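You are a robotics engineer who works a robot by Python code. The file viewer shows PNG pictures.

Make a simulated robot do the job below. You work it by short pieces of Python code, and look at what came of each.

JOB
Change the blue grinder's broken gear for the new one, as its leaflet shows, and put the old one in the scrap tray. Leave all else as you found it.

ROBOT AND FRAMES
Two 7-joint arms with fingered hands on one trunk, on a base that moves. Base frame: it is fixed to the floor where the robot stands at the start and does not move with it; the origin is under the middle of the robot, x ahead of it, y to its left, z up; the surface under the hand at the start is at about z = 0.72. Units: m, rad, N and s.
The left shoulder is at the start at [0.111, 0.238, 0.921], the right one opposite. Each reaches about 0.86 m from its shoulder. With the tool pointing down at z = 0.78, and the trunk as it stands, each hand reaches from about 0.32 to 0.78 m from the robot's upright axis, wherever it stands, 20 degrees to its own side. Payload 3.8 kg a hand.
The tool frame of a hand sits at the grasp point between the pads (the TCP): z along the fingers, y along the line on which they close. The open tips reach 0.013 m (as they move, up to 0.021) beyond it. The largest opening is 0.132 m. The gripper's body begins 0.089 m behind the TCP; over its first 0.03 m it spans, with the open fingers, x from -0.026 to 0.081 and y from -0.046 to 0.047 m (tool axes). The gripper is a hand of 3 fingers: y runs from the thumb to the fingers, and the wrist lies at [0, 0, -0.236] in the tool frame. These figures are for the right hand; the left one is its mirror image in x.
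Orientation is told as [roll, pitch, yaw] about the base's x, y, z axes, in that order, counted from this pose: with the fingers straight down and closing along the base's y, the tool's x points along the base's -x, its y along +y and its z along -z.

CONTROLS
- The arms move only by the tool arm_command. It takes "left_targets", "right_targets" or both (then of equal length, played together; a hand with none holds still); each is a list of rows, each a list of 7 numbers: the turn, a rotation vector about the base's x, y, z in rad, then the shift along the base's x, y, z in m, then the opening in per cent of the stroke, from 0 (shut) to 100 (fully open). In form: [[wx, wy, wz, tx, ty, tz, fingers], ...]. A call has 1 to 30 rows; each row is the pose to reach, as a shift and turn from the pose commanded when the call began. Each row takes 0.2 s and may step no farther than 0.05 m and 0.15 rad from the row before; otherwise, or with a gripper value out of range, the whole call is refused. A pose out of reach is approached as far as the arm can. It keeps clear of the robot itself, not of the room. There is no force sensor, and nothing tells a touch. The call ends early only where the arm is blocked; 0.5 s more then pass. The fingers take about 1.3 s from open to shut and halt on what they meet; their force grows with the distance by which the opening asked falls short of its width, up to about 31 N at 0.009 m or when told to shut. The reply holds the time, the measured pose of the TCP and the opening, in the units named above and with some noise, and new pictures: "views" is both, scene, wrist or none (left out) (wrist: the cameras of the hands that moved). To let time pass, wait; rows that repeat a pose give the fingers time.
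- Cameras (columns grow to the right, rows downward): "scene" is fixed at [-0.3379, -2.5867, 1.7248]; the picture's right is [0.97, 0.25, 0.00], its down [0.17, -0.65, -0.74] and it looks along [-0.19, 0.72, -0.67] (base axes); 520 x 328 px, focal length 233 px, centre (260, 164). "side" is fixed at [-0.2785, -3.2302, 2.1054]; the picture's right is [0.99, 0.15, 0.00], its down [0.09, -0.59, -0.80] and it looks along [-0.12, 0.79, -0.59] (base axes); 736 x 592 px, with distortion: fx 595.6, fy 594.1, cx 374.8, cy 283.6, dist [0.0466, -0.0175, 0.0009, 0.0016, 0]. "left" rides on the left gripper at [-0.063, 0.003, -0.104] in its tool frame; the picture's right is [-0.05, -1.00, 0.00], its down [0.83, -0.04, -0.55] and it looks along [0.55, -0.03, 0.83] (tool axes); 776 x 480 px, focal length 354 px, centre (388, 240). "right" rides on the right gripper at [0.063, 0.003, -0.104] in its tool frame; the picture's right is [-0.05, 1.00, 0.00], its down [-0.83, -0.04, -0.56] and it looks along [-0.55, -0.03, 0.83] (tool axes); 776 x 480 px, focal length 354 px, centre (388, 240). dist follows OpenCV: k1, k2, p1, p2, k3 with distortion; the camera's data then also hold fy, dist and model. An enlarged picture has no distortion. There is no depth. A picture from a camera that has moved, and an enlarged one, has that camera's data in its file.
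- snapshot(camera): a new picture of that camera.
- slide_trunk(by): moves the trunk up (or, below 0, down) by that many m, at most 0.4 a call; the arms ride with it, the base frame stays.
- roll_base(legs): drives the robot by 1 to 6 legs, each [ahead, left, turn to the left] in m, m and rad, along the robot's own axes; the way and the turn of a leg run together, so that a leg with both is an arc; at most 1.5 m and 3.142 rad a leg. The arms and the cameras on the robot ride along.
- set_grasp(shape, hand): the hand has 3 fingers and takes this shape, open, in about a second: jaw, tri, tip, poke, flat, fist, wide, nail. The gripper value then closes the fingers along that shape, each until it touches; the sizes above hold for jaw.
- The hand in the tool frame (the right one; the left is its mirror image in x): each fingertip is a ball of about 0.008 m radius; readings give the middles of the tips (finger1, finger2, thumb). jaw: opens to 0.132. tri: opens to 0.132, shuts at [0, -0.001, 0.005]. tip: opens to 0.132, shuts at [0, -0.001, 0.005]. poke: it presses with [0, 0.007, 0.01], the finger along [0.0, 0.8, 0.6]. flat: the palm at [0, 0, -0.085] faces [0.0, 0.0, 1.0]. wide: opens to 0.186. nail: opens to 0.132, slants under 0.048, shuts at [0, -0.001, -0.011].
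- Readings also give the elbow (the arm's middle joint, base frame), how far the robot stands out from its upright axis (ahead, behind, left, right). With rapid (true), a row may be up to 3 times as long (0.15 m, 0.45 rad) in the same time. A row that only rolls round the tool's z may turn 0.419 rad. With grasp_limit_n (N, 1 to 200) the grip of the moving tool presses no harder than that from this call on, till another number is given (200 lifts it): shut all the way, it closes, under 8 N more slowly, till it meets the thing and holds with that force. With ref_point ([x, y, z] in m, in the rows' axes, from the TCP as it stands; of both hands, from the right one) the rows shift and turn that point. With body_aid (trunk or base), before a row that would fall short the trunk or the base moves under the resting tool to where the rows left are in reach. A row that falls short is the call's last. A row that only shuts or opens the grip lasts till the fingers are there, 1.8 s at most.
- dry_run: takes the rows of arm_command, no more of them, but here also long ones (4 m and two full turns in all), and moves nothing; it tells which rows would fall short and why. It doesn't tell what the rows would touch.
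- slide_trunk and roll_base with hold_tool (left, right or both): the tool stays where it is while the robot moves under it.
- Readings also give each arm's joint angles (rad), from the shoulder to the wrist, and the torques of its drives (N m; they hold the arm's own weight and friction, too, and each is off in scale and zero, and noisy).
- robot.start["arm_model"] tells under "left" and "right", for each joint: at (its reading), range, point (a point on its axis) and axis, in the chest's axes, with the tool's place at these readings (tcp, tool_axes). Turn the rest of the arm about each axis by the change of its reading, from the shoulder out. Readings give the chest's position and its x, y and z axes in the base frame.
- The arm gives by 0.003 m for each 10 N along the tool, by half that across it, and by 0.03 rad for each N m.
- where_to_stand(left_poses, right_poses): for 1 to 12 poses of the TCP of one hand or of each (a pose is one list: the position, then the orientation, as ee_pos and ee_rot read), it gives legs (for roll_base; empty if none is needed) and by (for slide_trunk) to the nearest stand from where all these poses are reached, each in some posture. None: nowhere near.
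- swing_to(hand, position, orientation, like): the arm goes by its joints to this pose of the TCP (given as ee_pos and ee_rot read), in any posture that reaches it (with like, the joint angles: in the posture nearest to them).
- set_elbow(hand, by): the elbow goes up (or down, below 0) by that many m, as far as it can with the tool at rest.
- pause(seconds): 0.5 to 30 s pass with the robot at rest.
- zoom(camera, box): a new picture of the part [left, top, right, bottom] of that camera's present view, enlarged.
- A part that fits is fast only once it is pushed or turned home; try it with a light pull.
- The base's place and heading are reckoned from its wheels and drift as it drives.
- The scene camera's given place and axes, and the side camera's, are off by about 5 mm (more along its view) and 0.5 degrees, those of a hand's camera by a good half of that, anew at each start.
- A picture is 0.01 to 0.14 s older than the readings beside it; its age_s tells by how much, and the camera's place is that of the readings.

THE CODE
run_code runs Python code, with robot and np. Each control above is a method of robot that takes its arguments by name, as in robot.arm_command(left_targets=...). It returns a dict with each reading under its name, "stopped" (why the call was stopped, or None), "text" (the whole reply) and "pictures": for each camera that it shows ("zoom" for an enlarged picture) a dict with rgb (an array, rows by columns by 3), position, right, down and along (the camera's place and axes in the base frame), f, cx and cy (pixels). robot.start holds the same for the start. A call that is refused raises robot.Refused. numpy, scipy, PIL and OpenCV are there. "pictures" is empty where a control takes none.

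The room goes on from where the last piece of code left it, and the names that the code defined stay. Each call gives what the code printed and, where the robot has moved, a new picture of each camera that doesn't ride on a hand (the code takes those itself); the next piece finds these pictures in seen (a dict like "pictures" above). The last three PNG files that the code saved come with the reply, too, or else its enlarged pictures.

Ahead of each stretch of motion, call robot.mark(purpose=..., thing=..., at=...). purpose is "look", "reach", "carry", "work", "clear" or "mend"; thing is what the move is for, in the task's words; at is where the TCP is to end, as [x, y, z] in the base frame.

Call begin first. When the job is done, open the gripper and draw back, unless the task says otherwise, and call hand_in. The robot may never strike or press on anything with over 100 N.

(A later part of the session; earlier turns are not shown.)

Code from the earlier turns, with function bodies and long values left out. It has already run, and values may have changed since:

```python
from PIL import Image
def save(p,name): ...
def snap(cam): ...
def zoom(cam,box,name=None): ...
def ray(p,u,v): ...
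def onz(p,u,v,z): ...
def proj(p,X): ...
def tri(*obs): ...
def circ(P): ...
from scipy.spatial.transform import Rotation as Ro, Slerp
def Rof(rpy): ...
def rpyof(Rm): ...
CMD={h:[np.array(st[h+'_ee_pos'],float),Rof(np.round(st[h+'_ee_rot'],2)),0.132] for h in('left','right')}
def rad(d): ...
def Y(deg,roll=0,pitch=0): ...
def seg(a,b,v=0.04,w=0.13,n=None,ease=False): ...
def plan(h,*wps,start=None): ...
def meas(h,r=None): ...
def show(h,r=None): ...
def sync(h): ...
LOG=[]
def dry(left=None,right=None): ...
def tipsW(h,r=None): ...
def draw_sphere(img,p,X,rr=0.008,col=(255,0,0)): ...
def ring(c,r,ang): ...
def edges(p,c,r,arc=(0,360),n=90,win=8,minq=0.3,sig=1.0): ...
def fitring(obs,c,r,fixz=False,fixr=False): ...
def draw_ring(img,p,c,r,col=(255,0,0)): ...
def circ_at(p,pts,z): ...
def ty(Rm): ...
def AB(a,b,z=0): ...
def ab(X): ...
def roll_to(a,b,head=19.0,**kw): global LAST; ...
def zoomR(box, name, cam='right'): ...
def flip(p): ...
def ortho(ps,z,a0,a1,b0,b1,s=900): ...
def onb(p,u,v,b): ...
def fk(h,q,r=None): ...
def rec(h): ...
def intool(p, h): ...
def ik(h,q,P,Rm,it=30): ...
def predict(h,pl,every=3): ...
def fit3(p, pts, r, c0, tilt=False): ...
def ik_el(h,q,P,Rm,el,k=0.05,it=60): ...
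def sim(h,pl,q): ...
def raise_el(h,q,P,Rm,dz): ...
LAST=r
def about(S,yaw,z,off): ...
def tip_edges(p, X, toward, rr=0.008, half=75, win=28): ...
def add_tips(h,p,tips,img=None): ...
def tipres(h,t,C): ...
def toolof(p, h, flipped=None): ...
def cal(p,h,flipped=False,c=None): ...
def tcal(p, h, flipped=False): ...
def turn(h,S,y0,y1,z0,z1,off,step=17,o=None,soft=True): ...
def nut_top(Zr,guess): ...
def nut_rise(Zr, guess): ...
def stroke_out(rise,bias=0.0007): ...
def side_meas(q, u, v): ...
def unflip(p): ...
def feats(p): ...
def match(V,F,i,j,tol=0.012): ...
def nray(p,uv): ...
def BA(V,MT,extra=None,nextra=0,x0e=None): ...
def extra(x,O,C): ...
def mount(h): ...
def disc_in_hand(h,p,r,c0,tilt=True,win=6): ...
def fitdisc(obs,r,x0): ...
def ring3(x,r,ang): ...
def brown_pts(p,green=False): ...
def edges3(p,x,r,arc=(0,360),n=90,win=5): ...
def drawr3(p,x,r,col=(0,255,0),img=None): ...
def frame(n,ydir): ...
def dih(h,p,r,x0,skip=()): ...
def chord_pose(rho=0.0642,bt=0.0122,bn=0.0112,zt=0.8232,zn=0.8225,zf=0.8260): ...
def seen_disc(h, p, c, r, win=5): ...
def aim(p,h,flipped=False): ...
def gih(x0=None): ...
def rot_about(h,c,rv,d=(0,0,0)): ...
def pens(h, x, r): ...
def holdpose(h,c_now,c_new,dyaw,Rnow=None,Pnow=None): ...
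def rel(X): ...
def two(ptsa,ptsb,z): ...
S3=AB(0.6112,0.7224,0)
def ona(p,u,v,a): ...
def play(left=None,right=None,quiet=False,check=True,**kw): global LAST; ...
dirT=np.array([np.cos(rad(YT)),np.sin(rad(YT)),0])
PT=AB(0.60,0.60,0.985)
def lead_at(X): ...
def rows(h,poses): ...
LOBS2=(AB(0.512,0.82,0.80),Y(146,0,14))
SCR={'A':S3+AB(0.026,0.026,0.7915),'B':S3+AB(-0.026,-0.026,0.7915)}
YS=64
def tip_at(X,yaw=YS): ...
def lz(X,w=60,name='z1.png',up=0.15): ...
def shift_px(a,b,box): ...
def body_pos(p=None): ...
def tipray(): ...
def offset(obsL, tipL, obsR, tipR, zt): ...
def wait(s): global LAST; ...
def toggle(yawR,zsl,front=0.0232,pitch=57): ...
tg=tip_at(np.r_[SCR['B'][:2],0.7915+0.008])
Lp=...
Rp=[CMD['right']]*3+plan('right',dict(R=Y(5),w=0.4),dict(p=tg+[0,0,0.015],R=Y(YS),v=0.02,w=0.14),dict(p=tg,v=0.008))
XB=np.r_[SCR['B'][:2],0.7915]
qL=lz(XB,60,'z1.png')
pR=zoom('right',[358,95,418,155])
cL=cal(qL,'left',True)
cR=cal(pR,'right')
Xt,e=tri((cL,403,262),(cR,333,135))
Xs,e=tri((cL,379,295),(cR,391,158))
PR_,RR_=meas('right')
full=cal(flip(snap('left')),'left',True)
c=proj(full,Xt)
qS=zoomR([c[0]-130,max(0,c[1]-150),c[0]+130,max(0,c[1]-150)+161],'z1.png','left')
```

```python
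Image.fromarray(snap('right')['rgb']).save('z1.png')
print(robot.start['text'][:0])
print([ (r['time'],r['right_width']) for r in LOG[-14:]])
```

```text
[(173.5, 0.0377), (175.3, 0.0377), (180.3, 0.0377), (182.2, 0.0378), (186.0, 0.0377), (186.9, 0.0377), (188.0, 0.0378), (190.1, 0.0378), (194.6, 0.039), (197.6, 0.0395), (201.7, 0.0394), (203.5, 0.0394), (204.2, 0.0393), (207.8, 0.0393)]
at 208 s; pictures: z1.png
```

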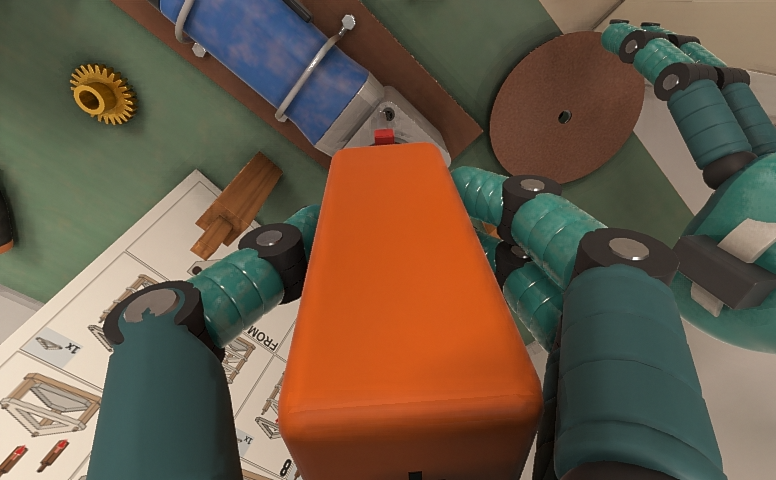

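```python
a_=zoom('right',[358,95,418,155])['rgb'].copy()
wait(1.5)
b_=zoom('right',[358,95,418,155])['rgb'].copy()
Image.fromarray(np.hstack([a_[:,200:550],b_[:,200:550]])).save('z1.png')
```

```text
at 209 s; pictures: scene, side, z1.png
```

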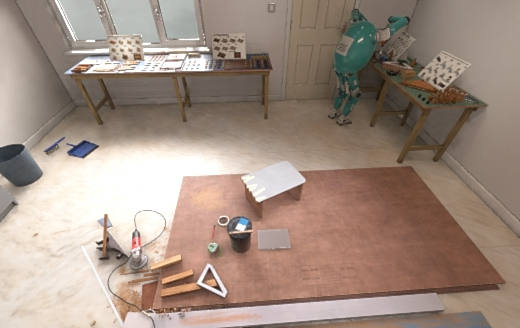

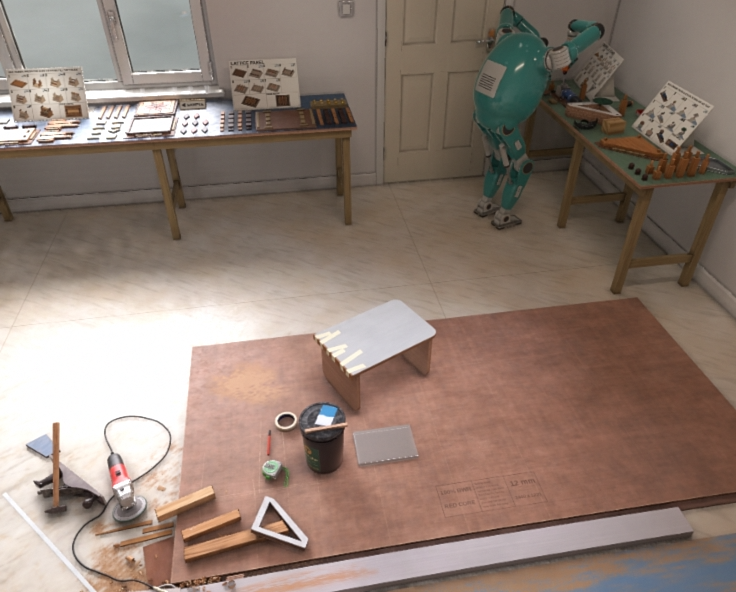

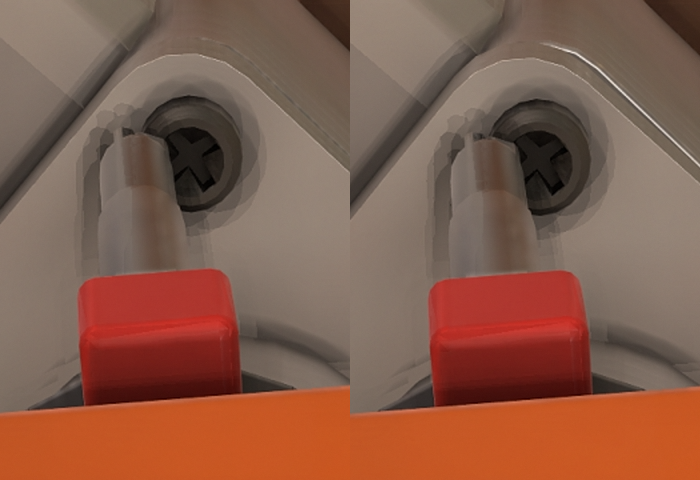

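```python
cS=cal(qS,'left',True)
g=np.array(Image.fromarray(qS['rgb']).convert('L'),float)
for y in(5,60,150,215,265): print(y,[ (x) for x in range(365,440) if abs(g[y,x+1]-g[y,x-1])>14])
def plane(c,a,b):
    n=np.cross(ray(c,*a)[1],ray(c,*b)[1]);return n/np.linalg.norm(n)
nL=plane(cS,(404.5,5),(392,265))
nR=plane(cR,(333,135),(341.5,265))
d=np.cross(nL,nR);d/=np.linalg.norm(d);d*=-np.sign(d[2]);print(d,RR_.T@d, np.degrees(nL[2]),np.degrees(nR[2]))
```

```text
5 [375, 376, 388, 389, 426, 427, 428]
60 [365, 366, 372, 373, 385, 386, 387, 422, 423, 424, 430, 439]
150 [381, 382, 415, 416, 418]
215 [379, 409, 410, 434, 435, 436, 437]
265 [405, 406]
[ 0.0063 -0.0561 -0.9984] [ 0.0468 -0.0331  0.9984] -2.357012183435196 1.7157832932324366
at 209 s; pictures: none, as the robot has not moved
```

```python
nL=plane(cS,(407.7,5),(394.3,215));nt=RR_.T@nL
sy=-0.0377;sx=-(nt[1]*sy+nt[2])/nt[0];print(nt,sx,sy)
AX=np.array([sx,sy,1]);AX/=np.linalg.norm(AX)
def Rdrv(yaw=YS):
    k=np.cross(AX,[0,0,1]);return Y(yaw)@Ro.from_rotvec(k/np.linalg.norm(k)*np.arcsin(np.linalg.norm(k))).as_matrix()
print(Rdrv()@AX)
TIP=CMD['right'][1].T@(Xt-CMD['right'][0]);print(TIP)
```

```text
[-0.9803 -0.1962  0.023 ] 0.030961787411857716 -0.0377
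[ 0. -0. -1.]
[ 0.0029 -0.0034  0.1418]
at 209 s; pictures: none, as the robot has not moved
```

```python
def tip_at(X,yaw=YS): return np.array(X)-Rdrv(yaw)@TIP
XB=Xs.copy()
tg=tip_at(XB+[0,0,0.002])
robot.mark(purpose='reach',thing='cover screw B with the power screwdriver',at=list(tg))
c0=CMD['right']
play(right=plan('right',dict(d=[0,0,0.003],n=1),dict(p=tg,R=Rdrv(),n=3)))
def both(X,w=50):
    global qL,pR,cL,cR
    qL=lz(X,w,'z1.png');pR=zoom('right',[358,90,418,150]);Image.fromarray(pR['rgb']).save('z2.png')
    cL=cal(qL,'left',True);cR=cal(pR,'right')
both(XB)
```

```text
right t 210.6 pos [0.3263 0.8471 0.9367] rpy [ 2.1 -1.7 64.1] err mm [-0.2 -1.2 -0.2] rot [-0.1 -0.   0.1] w 0.0388
   q [2.253, 0.456, -1.578, 1.326, 1.925, -1.365, -0.714] tq [18.03, 9.79, 6.11, -2.13, -0.01, 0.23, 0.27] elb [0.4209, 0.5546, 1.2118] 
   tips [[0.0117, 0.027, 0.0046], [-0.0121, 0.0271, 0.005], [0.0, -0.025, 0.0028]]
at 211 s; pictures: scene, side, z1.png, z2.png
```

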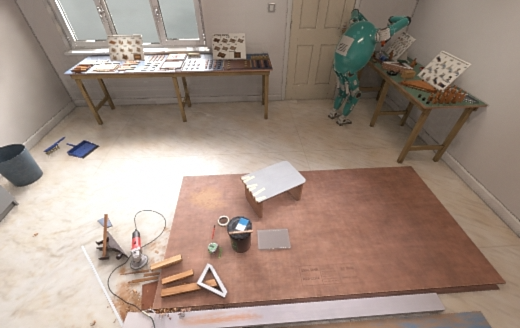

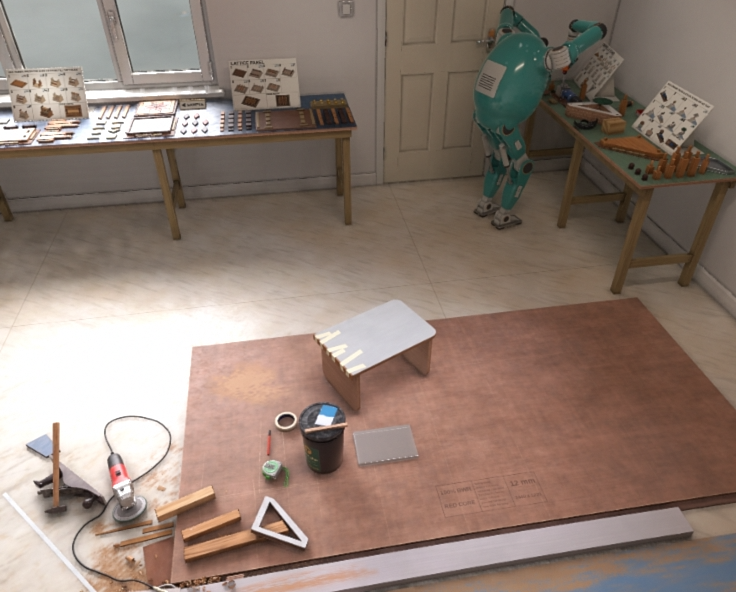

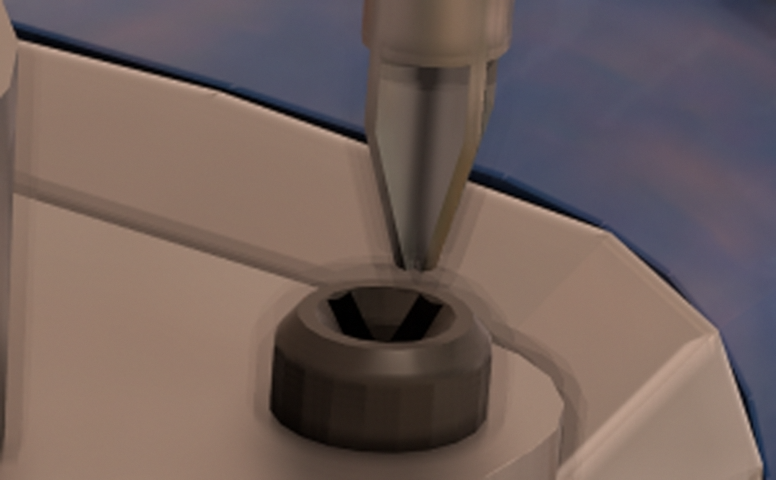

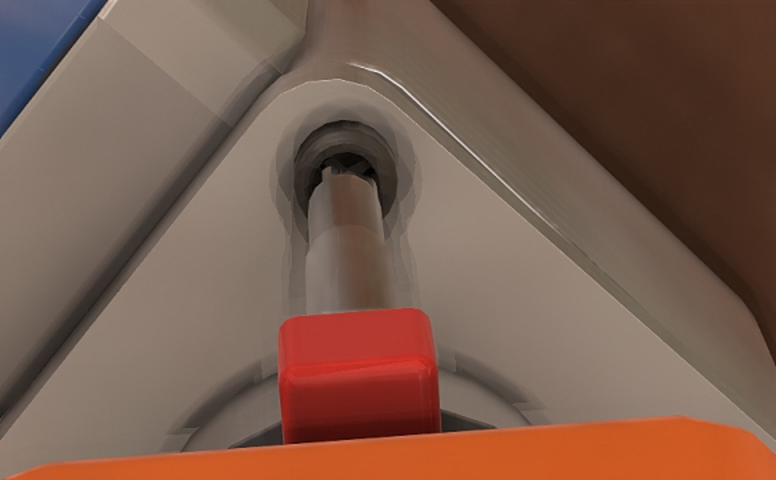

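```python
Xt,e=tri((cL,415,269),(cR,345,166));print('tip',np.round(Xt,4),e)
Xs,e=tri((cL,385,314),(cR,346,175));print('screw',np.round(Xs,4),e)
PR_,RR_=meas('right');print('tip tool',np.round(RR_.T@(Xt-PR_),4),'aim',np.round(CMD['right'][1].T@(Xt-CMD['right'][0]),4))
Image.fromarray(snap('right')['rgb']).save('z1.png')
```

```text
tip [0.3263 0.8477 0.7937] [0.0008, 0.0008]
screw [0.3267 0.8488 0.7919] [0.0007, 0.0007]
tip tool [ 0.0036 -0.0049  0.1429] aim [ 0.0051 -0.0054  0.143 ]
at 211 s; pictures: z1.png
```

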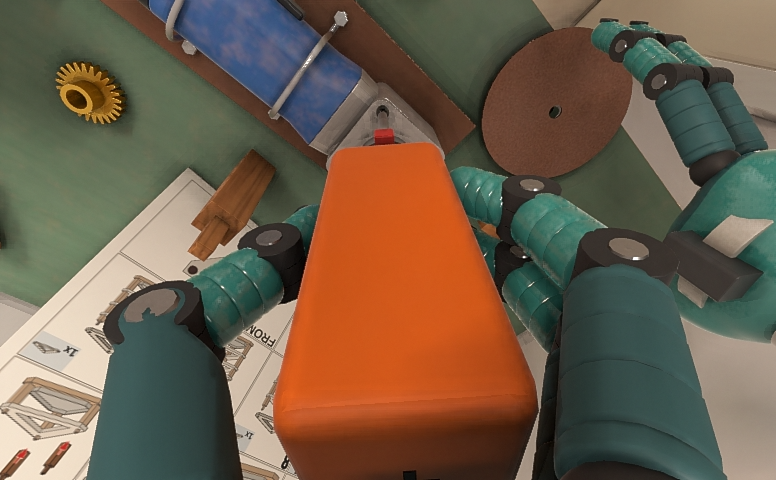

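```python
robot.mark(purpose='work',thing='unscrew cover screw B',at=list(CMD['right'][0]+[0.0005,0.0012,-0.0045]))
play(right=plan('right',dict(d=[0.0005,0.0013,-0.0005],n=1),dict(d=[0,0,-0.004],n=2)))
both(XB)
```

```text
right t 211.4 pos [0.3278 0.8485 0.9339] rpy [ 2.1 -1.7 64.1] err mm [ 0.8 -1.1  1.5] rot [-0.1 -0.   0.1] w 0.0388
   q [2.246, 0.449, -1.58, 1.316, 1.92, -1.361, -0.719] tq [18.53, 8.52, 5.23, -1.51, -0.04, 0.28, 0.27] elb [0.4212, 0.5558, 1.2085] 
   tips [[0.0117, 0.027, 0.0046], [-0.0121, 0.0271, 0.005], [0.0, -0.025, 0.0028]]
at 211 s; pictures: scene, side, z1.png, z2.png
```

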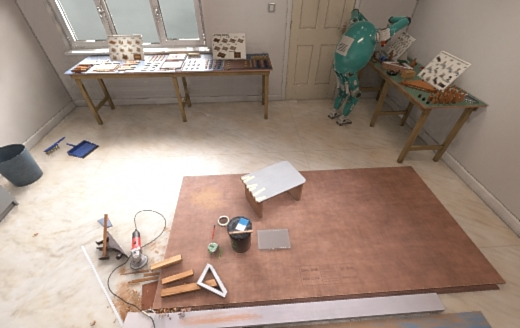

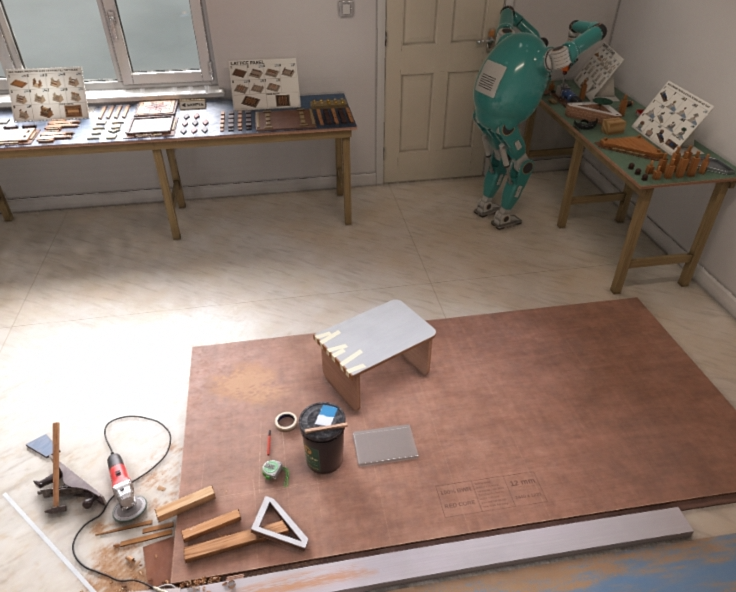

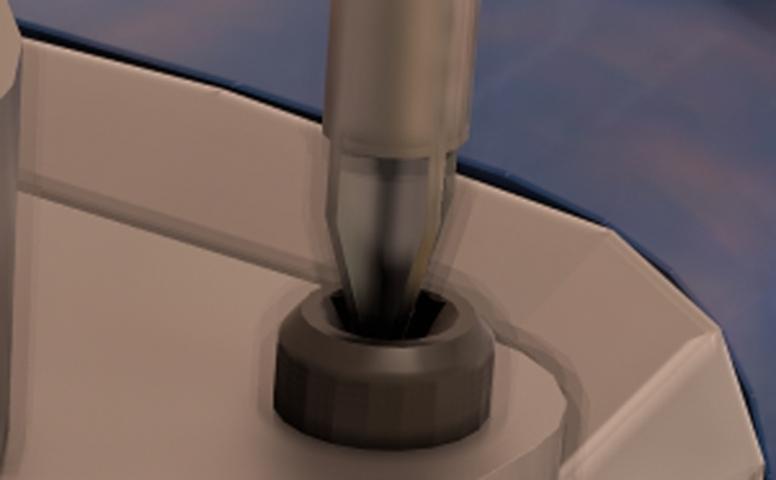

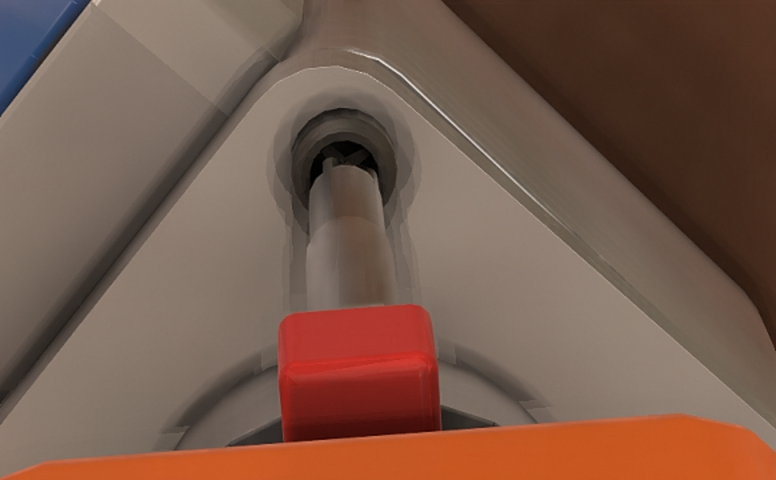

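```python
def screwview(X):
    c=proj(cal(flip(snap('left')),'left',True),X)
    return [c[0]-54,max(0,c[1]-52),c[0]+54,max(0,c[1]-52)+108*480/776]
def headz(box,X,name=None):
    l,t,r,b=box;res=robot.zoom(camera='left',box=[776-r,480-b,776-l,480-t]);p=res['pictures']['zoom']
    q=dict(p);q['rgb']=p['rgb'][::-1,::-1].copy();q['right']=-np.array(p['right']);q['down']=-np.array(p['down']);q['cx']=776-p['cx'];q['cy']=480-p['cy']
    if name: Image.fromarray(q['rgb']).save(name)
    c=cal(q,'left',True);im=q['rgb'].astype(int)
    dark=(im.max(2)<85)&(im[...,2]-im[...,0]<8)
    hs=np.arange(-0.008,0.028,0.0002);sc=[]
    lat=np.array(c['right']).copy();lat[2]=0;lat/=np.linalg.norm(lat)
    for h in hs:
        a=proj(c,X+[0,0,h]-0.0052*lat);b=proj(c,X+[0,0,h]+0.0052*lat);y=int(round((a[1]+b[1])/2))
        sc.append(dark[y,int(a[0]):int(b[0])].mean()*10.4 if 0<=y<480 else 0)
    sc=np.array(sc);ok=sc>6.8
    return (float(np.median(hs[ok])) if ok.sum()>3 else None),q,res
BOX=screwview(XB)
for i in range(3):
    h0,q,res=headz(BOX,XB,'z1.png');print(h0,res.get('time'))
print(res.keys())
```

```text
-0.0027000000000000093 None
-0.003400000000000008 None
-0.0036000000000000077 None
dict_keys(['stopped', 'text', '7.19 times; it has an f, cx and cy of its own', 'pictures'])
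at 211 s; pictures: z1.png
```

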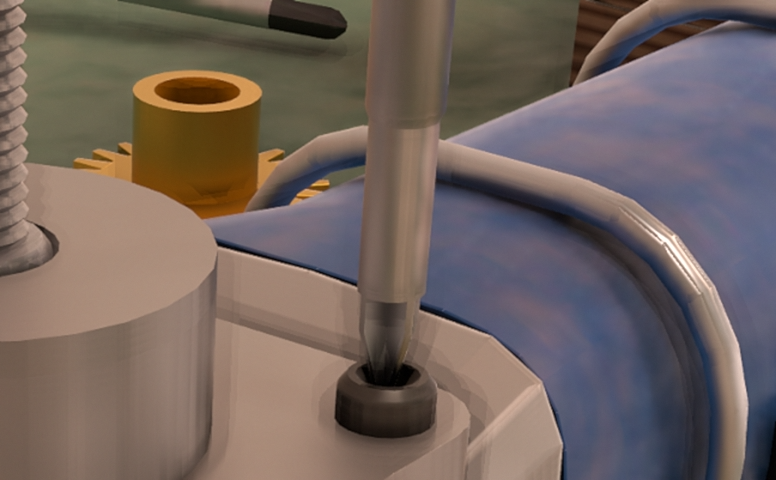

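```python
def headscan(c,im,X):
    im=im.astype(int);dark=(im.max(2)<85)&(im[...,2]-im[...,0]<8)
    hs=np.arange(-0.030,0.028,0.0001);sc=[]
    lat=np.array(c['right']).copy();lat[2]=0;lat/=np.linalg.norm(lat)
    for h in hs:
        a=proj(c,X+[0,0,h]-0.0055*lat);b=proj(c,X+[0,0,h]+0.0055*lat);y=int(round((a[1]+b[1])/2))
        sc.append(dark[y,int(a[0]):int(b[0])].mean()*11 if 0<=y<480 else 0)
    ok=np.array(sc)>6.8
    return float(np.median(hs[ok])) if ok.sum()>6 else None
def grab(box):
    l,t,r,b=box;return robot.zoom(camera='left',box=[776-r,480-b,776-l,480-t])['pictures']['zoom']['rgb'][::-1,::-1].copy()
C0=cal(q,'left',True);H0=headscan(C0,grab(BOX),XB);print(H0,headscan(C0,grab(BOX),XB))
def aimz(z,n=1): play(right=plan('right',dict(z=z,n=n)),quiet=True,check=False)
def status(): 
    r=LAST;return 't %.1f z %.4f aim %.4f tq7 %.2f w %.4f'%(r['time'],r['right_ee_pos'][2],CMD['right'][0][2],r['right_joint torques'][6],r['right_width'])
ZP=CMD['right'][0][2]-0.0055
frames=[];hist=[]
aimz(ZP,2)
for i in range(10):
    im=grab(BOX);h=headscan(C0,im,XB);frames.append(im)
    h=None if h is None else h-H0
    print(i,status(),h);hist.append(h)
    if h is None: break
    if i>=2 and h-hist[-3]<0.0005: break
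    aimz(ZP+h+(0.0005 if h>0.0005 else -0.0003*(i+1)))
aimz(LAST['right_ee_pos'][2]+0.001);print(status())
frames.append(grab(BOX))
Image.fromarray(np.hstack([f[:,310:470] for f in frames])).save('z1.png')
```

```text
-0.002700000000000164 -0.0035000000000001592
0 t 212.2 z 0.9330 aim 0.9269 tq7 0.15 w 0.0392 -0.000499999999999997
1 t 212.9 z 0.9325 aim 0.9261 tq7 -0.50 w 0.0388 -0.0007499999999999955
2 t 214.0 z 0.9333 aim 0.9255 tq7 0.17 w 0.0388 0.0006499999999999961
3 t 215.1 z 0.9317 aim 0.9280 tq7 0.14 w 0.0386 -0.0005499999999999967
t 215.7 z 0.9321 aim 0.9327 tq7 0.05 w 0.0382
at 216 s; pictures: scene, side, z1.png
```

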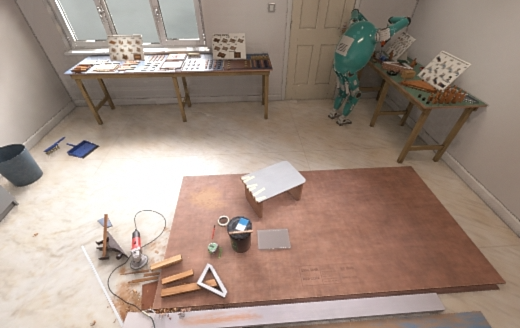

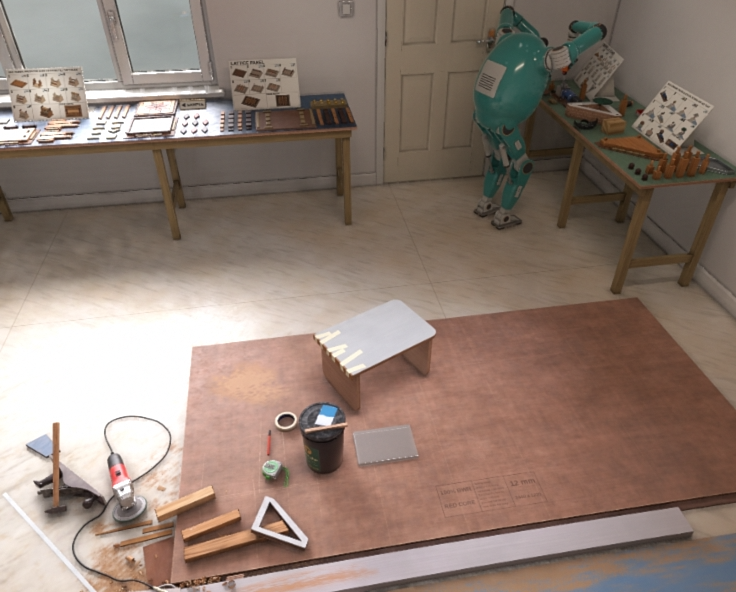

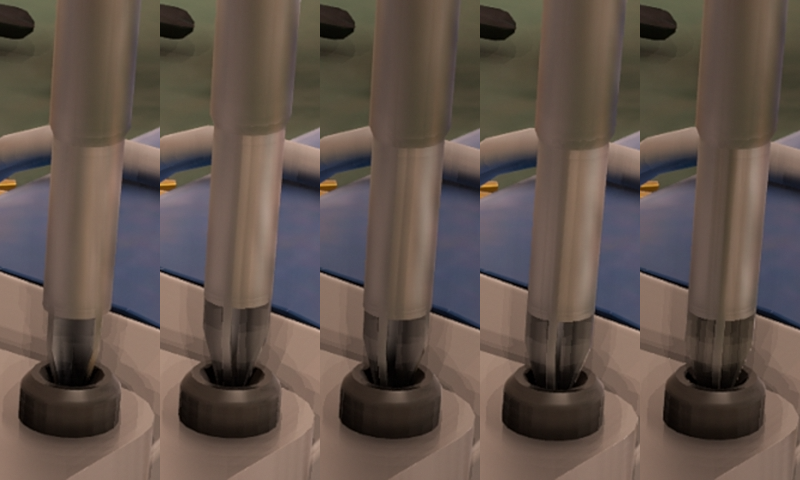

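```python
both(XB,26)
Image.fromarray(snap('right')['rgb']).save('z0.png')
for r in LOG[-7:]: print(r['time'],np.round(r['right_ee_pos'],4),np.round(np.degrees(r['right_ee_rot']),2),np.round(r['right_joint torques'],2))
```

```text
210.6 [0.3263 0.8471 0.9367] [ 2.06 -1.66 64.06] [18.03  9.79  6.11 -2.13 -0.01  0.23  0.27]
211.4 [0.3278 0.8485 0.9339] [ 2.06 -1.66 64.06] [18.53  8.52  5.23 -1.51 -0.04  0.28  0.27]
212.2 [0.3272 0.8495 0.933 ] [ 2.18 -1.89 64.06] [13.56  5.97  2.9  -1.81  0.1   0.19  0.15]
212.9 [0.3282 0.8489 0.9325] [ 2.23 -1.72 63.83] [14.27  7.06  2.47 -1.29  0.07  0.24 -0.5 ]
214.0 [0.328  0.8487 0.9333] [ 2.18 -2.01 63.77] [11.46  6.42  1.58 -1.05  0.23  0.03  0.17]
215.1 [0.3258 0.8492 0.9317] [ 2.12 -1.78 64.  ] [15.49  8.43  3.27 -0.88  0.    0.1   0.14]
215.7 [0.326  0.849  0.9321] [ 2.06 -1.72 63.94] [19.34  8.88  6.1  -2.4   0.2  -0.01  0.05]
at 216 s; pictures: z1.png, z2.png, z0.png
```

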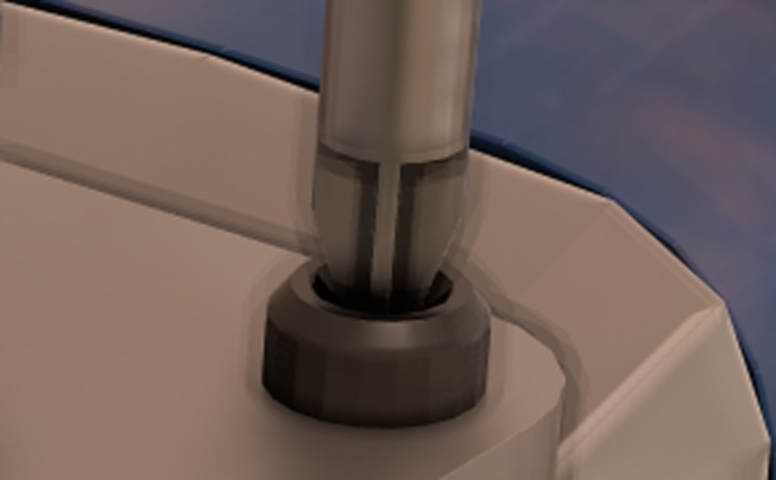

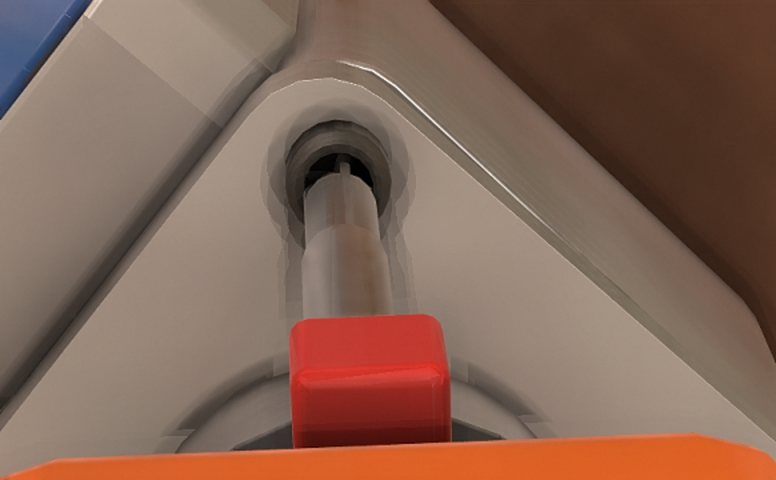

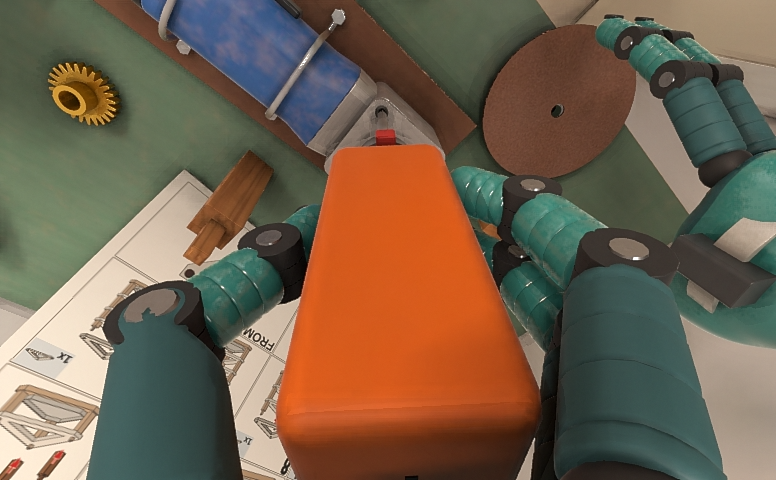

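```python
def headscan(c,im,X):
    im=im.astype(int);dark=(im.max(2)<95)&(im[...,2]-im[...,0]<8)
    hs=np.arange(-0.030,0.028,0.0001);sc=[]
    lat=np.array(c['right']).copy();lat[2]=0;lat/=np.linalg.norm(lat)
    for h in hs:
        a=proj(c,X+[0,0,h]-0.0055*lat);b=proj(c,X+[0,0,h]+0.0055*lat);y=int(round((a[1]+b[1])/2))
        sc.append(dark[y,int(a[0]):int(b[0])].mean()*11 if 0<=y<480 else 0)
    ok=np.convolve(np.array(sc)>6.6,np.ones(8),'same')>7.5
    return float(hs[ok].min()) if ok.any() else None
print([headscan(C0,f,XB) for f in frames])
H0=np.median([headscan(C0,f,XB) for f in frames])
frames=[];hist=[]
aimz(LAST['right_ee_pos'][2]-0.011,2)
for i in range(10):
    im=grab(BOX);h=headscan(C0,im,XB);frames.append(im)
    h=None if h is None else h-H0
    print(i,status(),np.round(LAST['right_joint torques'][:3],1),h);hist.append(h)
    if h is None: break
    if i>=2 and h-hist[-3]<0.0004: break
    zm=LAST['right_ee_pos'][2]
    aimz(zm-(0.007 if h>0.001 else 0.012+0.001*i))
aimz(LAST['right_ee_pos'][2]+0.001);print(status())
frames.append(grab(BOX))
Image.fromarray(np.hstack([f[:,310:470] for f in frames])).save('z1.png')
```

```text
[-0.005400000000000148, -0.0051000000000001496, -0.005800000000000145, -0.005800000000000145, -0.005900000000000145]
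0 t 216.4 z 0.9312 aim 0.9211 tq7 -0.15 w 0.0383 [10.   5.   0.2] -0.0002999999999999982
1 t 217.1 z 0.9316 aim 0.9192 tq7 0.22 w 0.0387 [ 6.6  4.5 -1.3] -9.99999999999994e-05
2 t 218.0 z 0.9335 aim 0.9186 tq7 0.07 w 0.0388 [ 4.8  3.2 -2.1] 0.0012999999999999921
3 t 218.8 z 0.9347 aim 0.9265 tq7 0.19 w 0.0388 [10.4  5.8  1.2] 0.004799999999999971
4 t 219.5 z 0.9356 aim 0.9277 tq7 0.09 w 0.0388 [11.9  7.2  2.2] 0.0046999999999999716
5 t 220.5 z 0.9357 aim 0.9286 tq7 0.29 w 0.0385 [13.4  7.6  2.2] 0.004799999999999971
t 221.3 z 0.9368 aim 0.9367 tq7 0.23 w 0.0383
at 221 s; pictures: scene, side, z1.png
```

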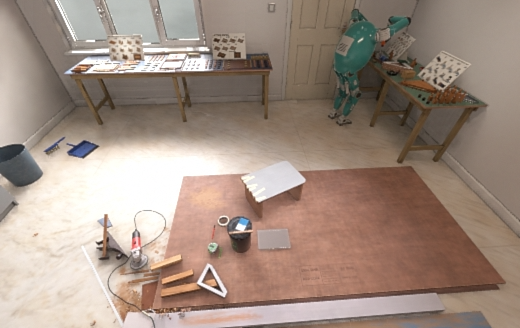

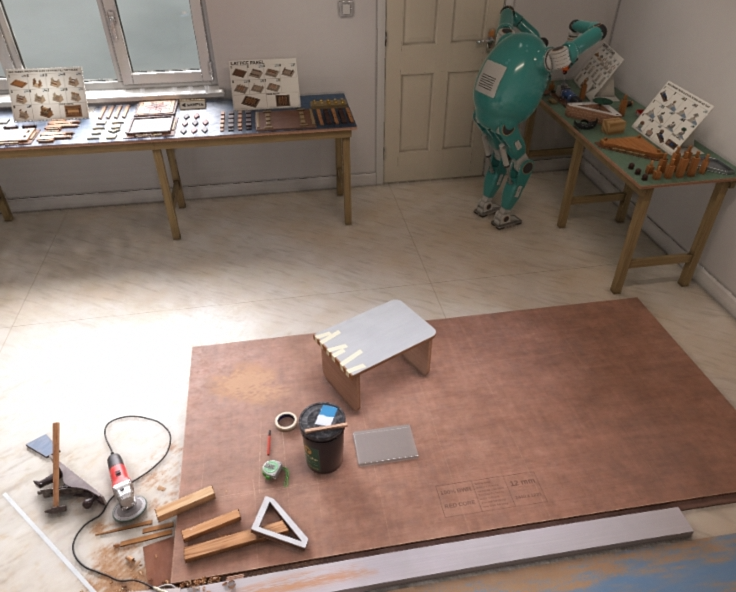

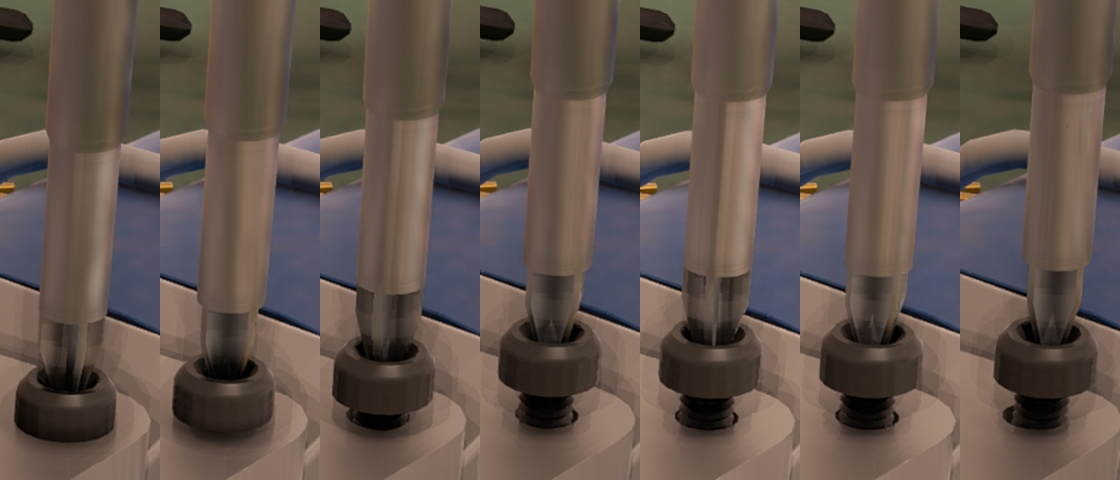

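```python
ZFREE=LAST['right_ee_pos'][2]
robot.mark(purpose='carry',thing='cover screw B',at=list(CMD['right'][0]+[0,0,0.014]))
play(right=plan('right',dict(d=[0,0,0.014],n=3)))
both(XB+[0,0,0.008],90)
```

```text
right t 222.3 pos [0.3261 0.8478 0.9517] rpy [ 2.1 -1.6 64.2] err mm [-0.9 -1.8  1. ] rot [-0.2 -0.   0.2] w 0.0383
   q [2.265, 0.454, -1.564, 1.307, 1.937, -1.389, -0.724] tq [18.93, 10.17, 5.76, -2.54, 0.07, 0.06, 0.23] elb [0.4205, 0.5521, 1.2178] 
   tips [[0.0117, 0.027, 0.0046], [-0.0121, 0.0271, 0.005], [0.0003, -0.0262, 0.0032]]
at 222 s; pictures: scene, side, z1.png, z2.png
```

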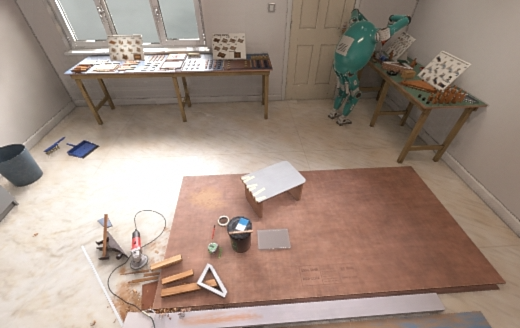

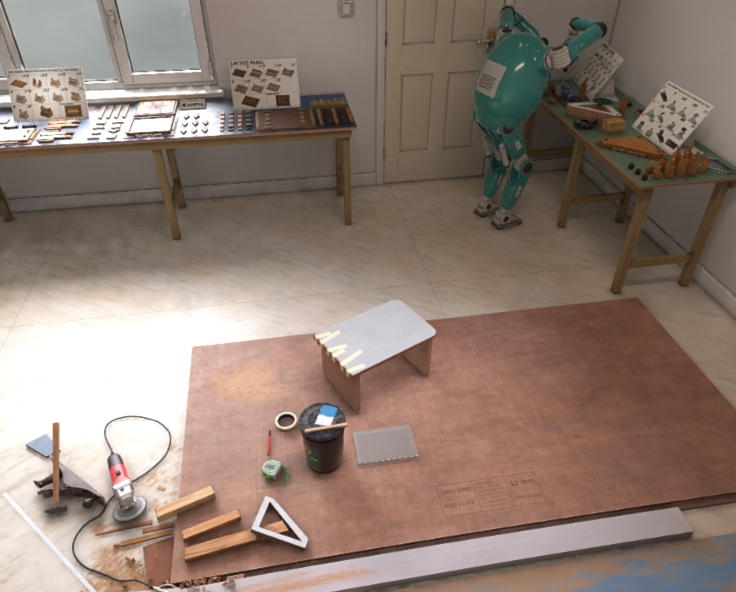

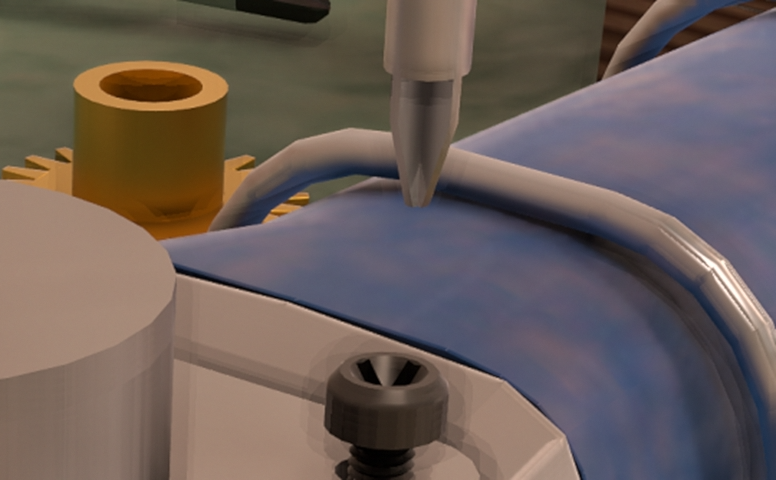

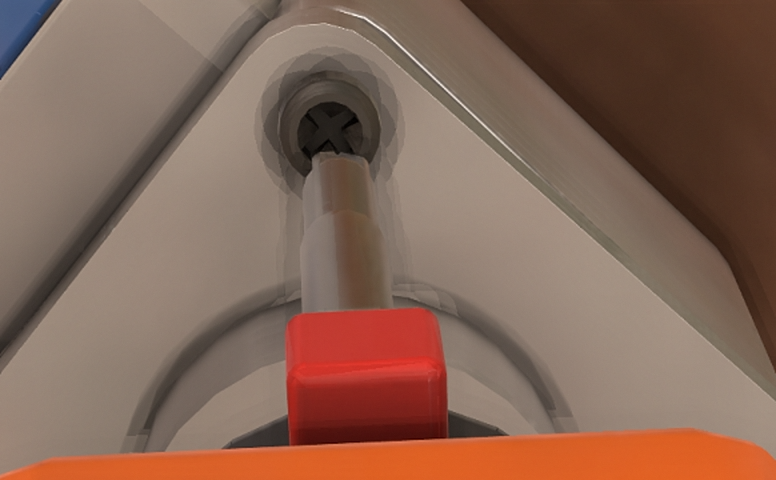

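```python
Xt,e=tri((cL,416,206),(cR,341,152));print('tip',np.round(Xt,4),e)
PR_,RR_=meas('right');print('tip tool',np.round(RR_.T@(Xt-PR_),4),'aim',np.round(CMD['right'][1].T@(Xt-CMD['right'][0]),4))
print(np.round(XB,4),SCR,S3)
XA=np.r_[SCR['A'][:2],0.7915]
qL=lz(XA,60,'z1.png')
print(rel(XA),rel(XB))
```

```text
tip [0.3261 0.8475 0.8075] [0.0006, 0.0006]
tip tool [ 0.0043 -0.0053  0.1441] aim [ 0.0067 -0.0055  0.143 ]
[0.3254 0.8505 0.793 ] {'A': array([0.3588, 0.9151, 0.7915]), 'B': array([0.3266, 0.849 , 0.7915])} [0.3427 0.882  0.    ]
[ 26.   26.  791.5] [-26.6 -24.2 793. ]
at 222 s; pictures: z1.png
```

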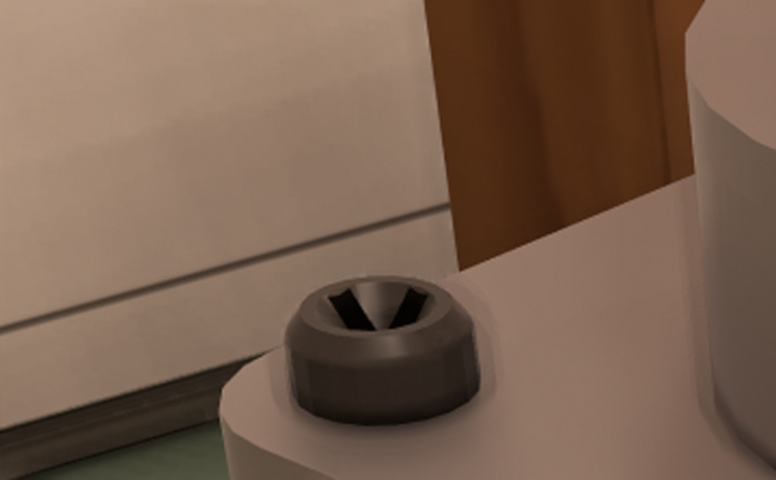

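```python
TIP=np.array([0.0035,-0.0035,0.1425])
S3=np.array(S3)
def around(az,r,z): return np.r_[S3[:2]+r*np.array([np.cos(np.radians(az)),np.sin(np.radians(az))]),z]
Rp=plan('right',*[dict(p=tip_at(around(az,0.032,0.813)),n=1) for az in(270,305,340,15,45)],dict(p=tip_at(XA+[0,0,0.010]),n=1),dict(p=tip_at(XA+[0,0,0.005]),n=1))
print(robot.dry_run(right_targets=rows('right',Rp+plan('right',dict(d=[0,0,-0.02]),start=Rp[-1])))['text'])
```

```text
every row is in reach
right fingertips at the last pose, as now bent (base frame): [[0.33, 0.914, 0.915], [0.341, 0.935, 0.916], [0.383, 0.901, 0.916]]
at 222 s; pictures: scene, side
```

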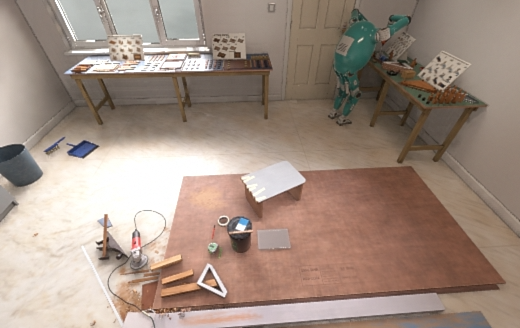

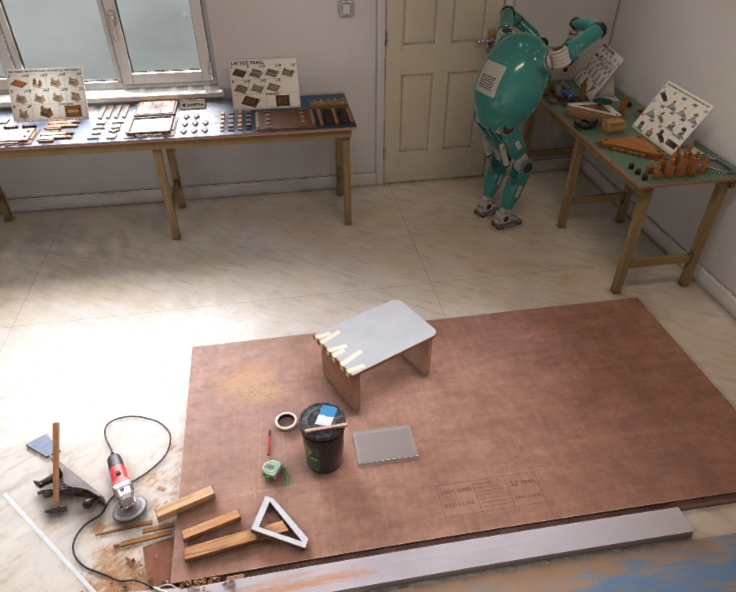

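```python
TIP=np.array([0.004,-0.005,0.1435])
Rp=plan('right',*[dict(p=tip_at(around(az,0.033,0.812)),n=1) for az in(270,305,340,15,45)],dict(p=tip_at(XA+[0,0,0.010]),n=1),dict(p=tip_at(XA+[0,0,0.004]),n=1))
robot.mark(purpose='reach',thing='cover screw A with the power screwdriver',at=list(Rp[-1][0]))
play(right=Rp)
both(XA,50)
```

```text
right t 224.2 pos [0.359  0.9133 0.9399] rpy [ 2.1 -1.5 64.2] err mm [-0.  -1.2  0.8] rot [-0.2  0.   0.2] w 0.0383
   q [2.21, 0.204, -1.531, 0.761, 1.908, -1.489, -1.009] tq [20.29, 10.84, 3.92, -1.39, -0.03, 0.14, 0.26] elb [0.3659, 0.6038, 1.1781] 
   tips [[0.0117, 0.027, 0.0046], [-0.0121, 0.0271, 0.005], [0.0003, -0.0262, 0.0032]]
at 224 s; pictures: scene, side, z1.png, z2.png
```

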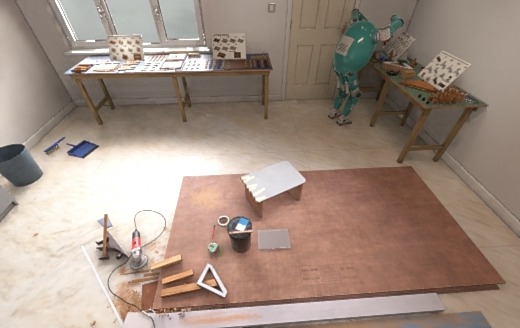

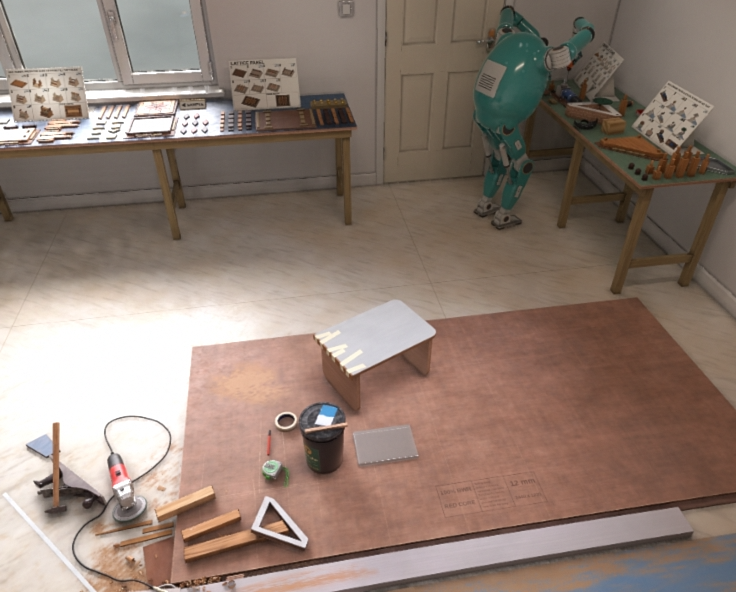

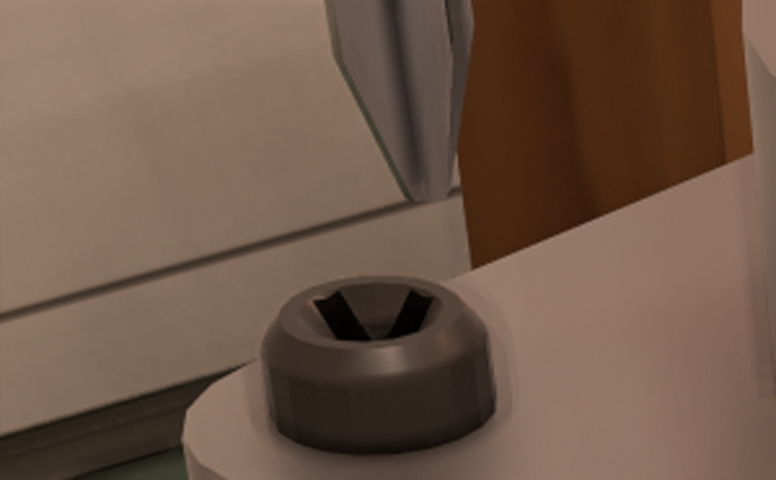

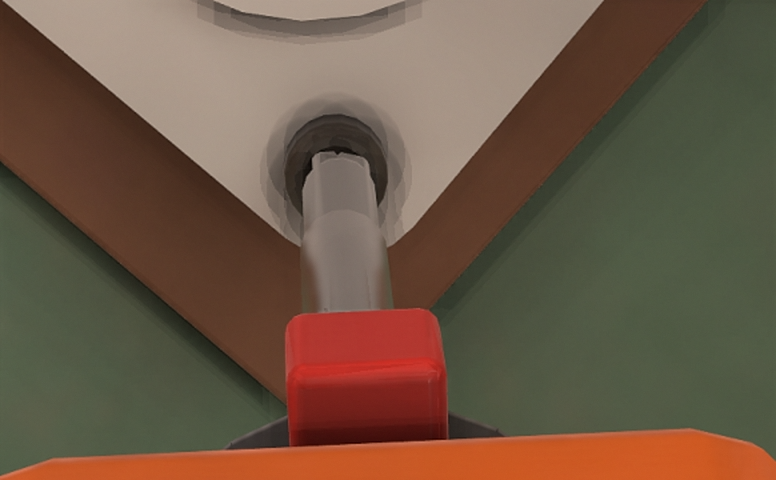

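```python
Xt,e=tri((cL,432,198),(cR,339,146));print('tip',np.round(Xt,4),e)
Xs,e=tri((cL,372,311),(cR,337,170));print('screw',np.round(Xs,4),e)
dlt=Xs-Xt;print(np.round(dlt*1000,1))
robot.mark(purpose='work',thing='unscrew cover screw A',at=list(CMD['right'][0]+dlt+[0,0,-0.002]))
play(right=plan('right',dict(d=[dlt[0],dlt[1],dlt[2]+0.002],n=2),dict(d=[0,0,-0.004],n=2)))
both(XA,50)
```

```text
tip [0.3564 0.9132 0.7965] [0.0002, 0.0002]
screw [0.358  0.9159 0.792 ] [0.0001, 0.0001]
[ 1.6  2.7 -4.6]
right t 225.2 pos [0.3614 0.9166 0.933 ] rpy [ 2.3 -1.6 64.1] err mm [ 0.8 -0.6  0.4] rot [-0.1  0.2  0.1] w 0.0383
   q [2.197, 0.187, -1.531, 0.726, 1.901, -1.487, -1.028] tq [20.78, 11.05, 3.65, -1.63, -0.16, 0.12, 0.16] elb [0.3666, 0.6065, 1.1754] 
   tips [[0.0117, 0.027, 0.0046], [-0.0121, 0.0271, 0.005], [0.0003, -0.0262, 0.0032]]
at 225 s; pictures: scene, side, z1.png, z2.png
```

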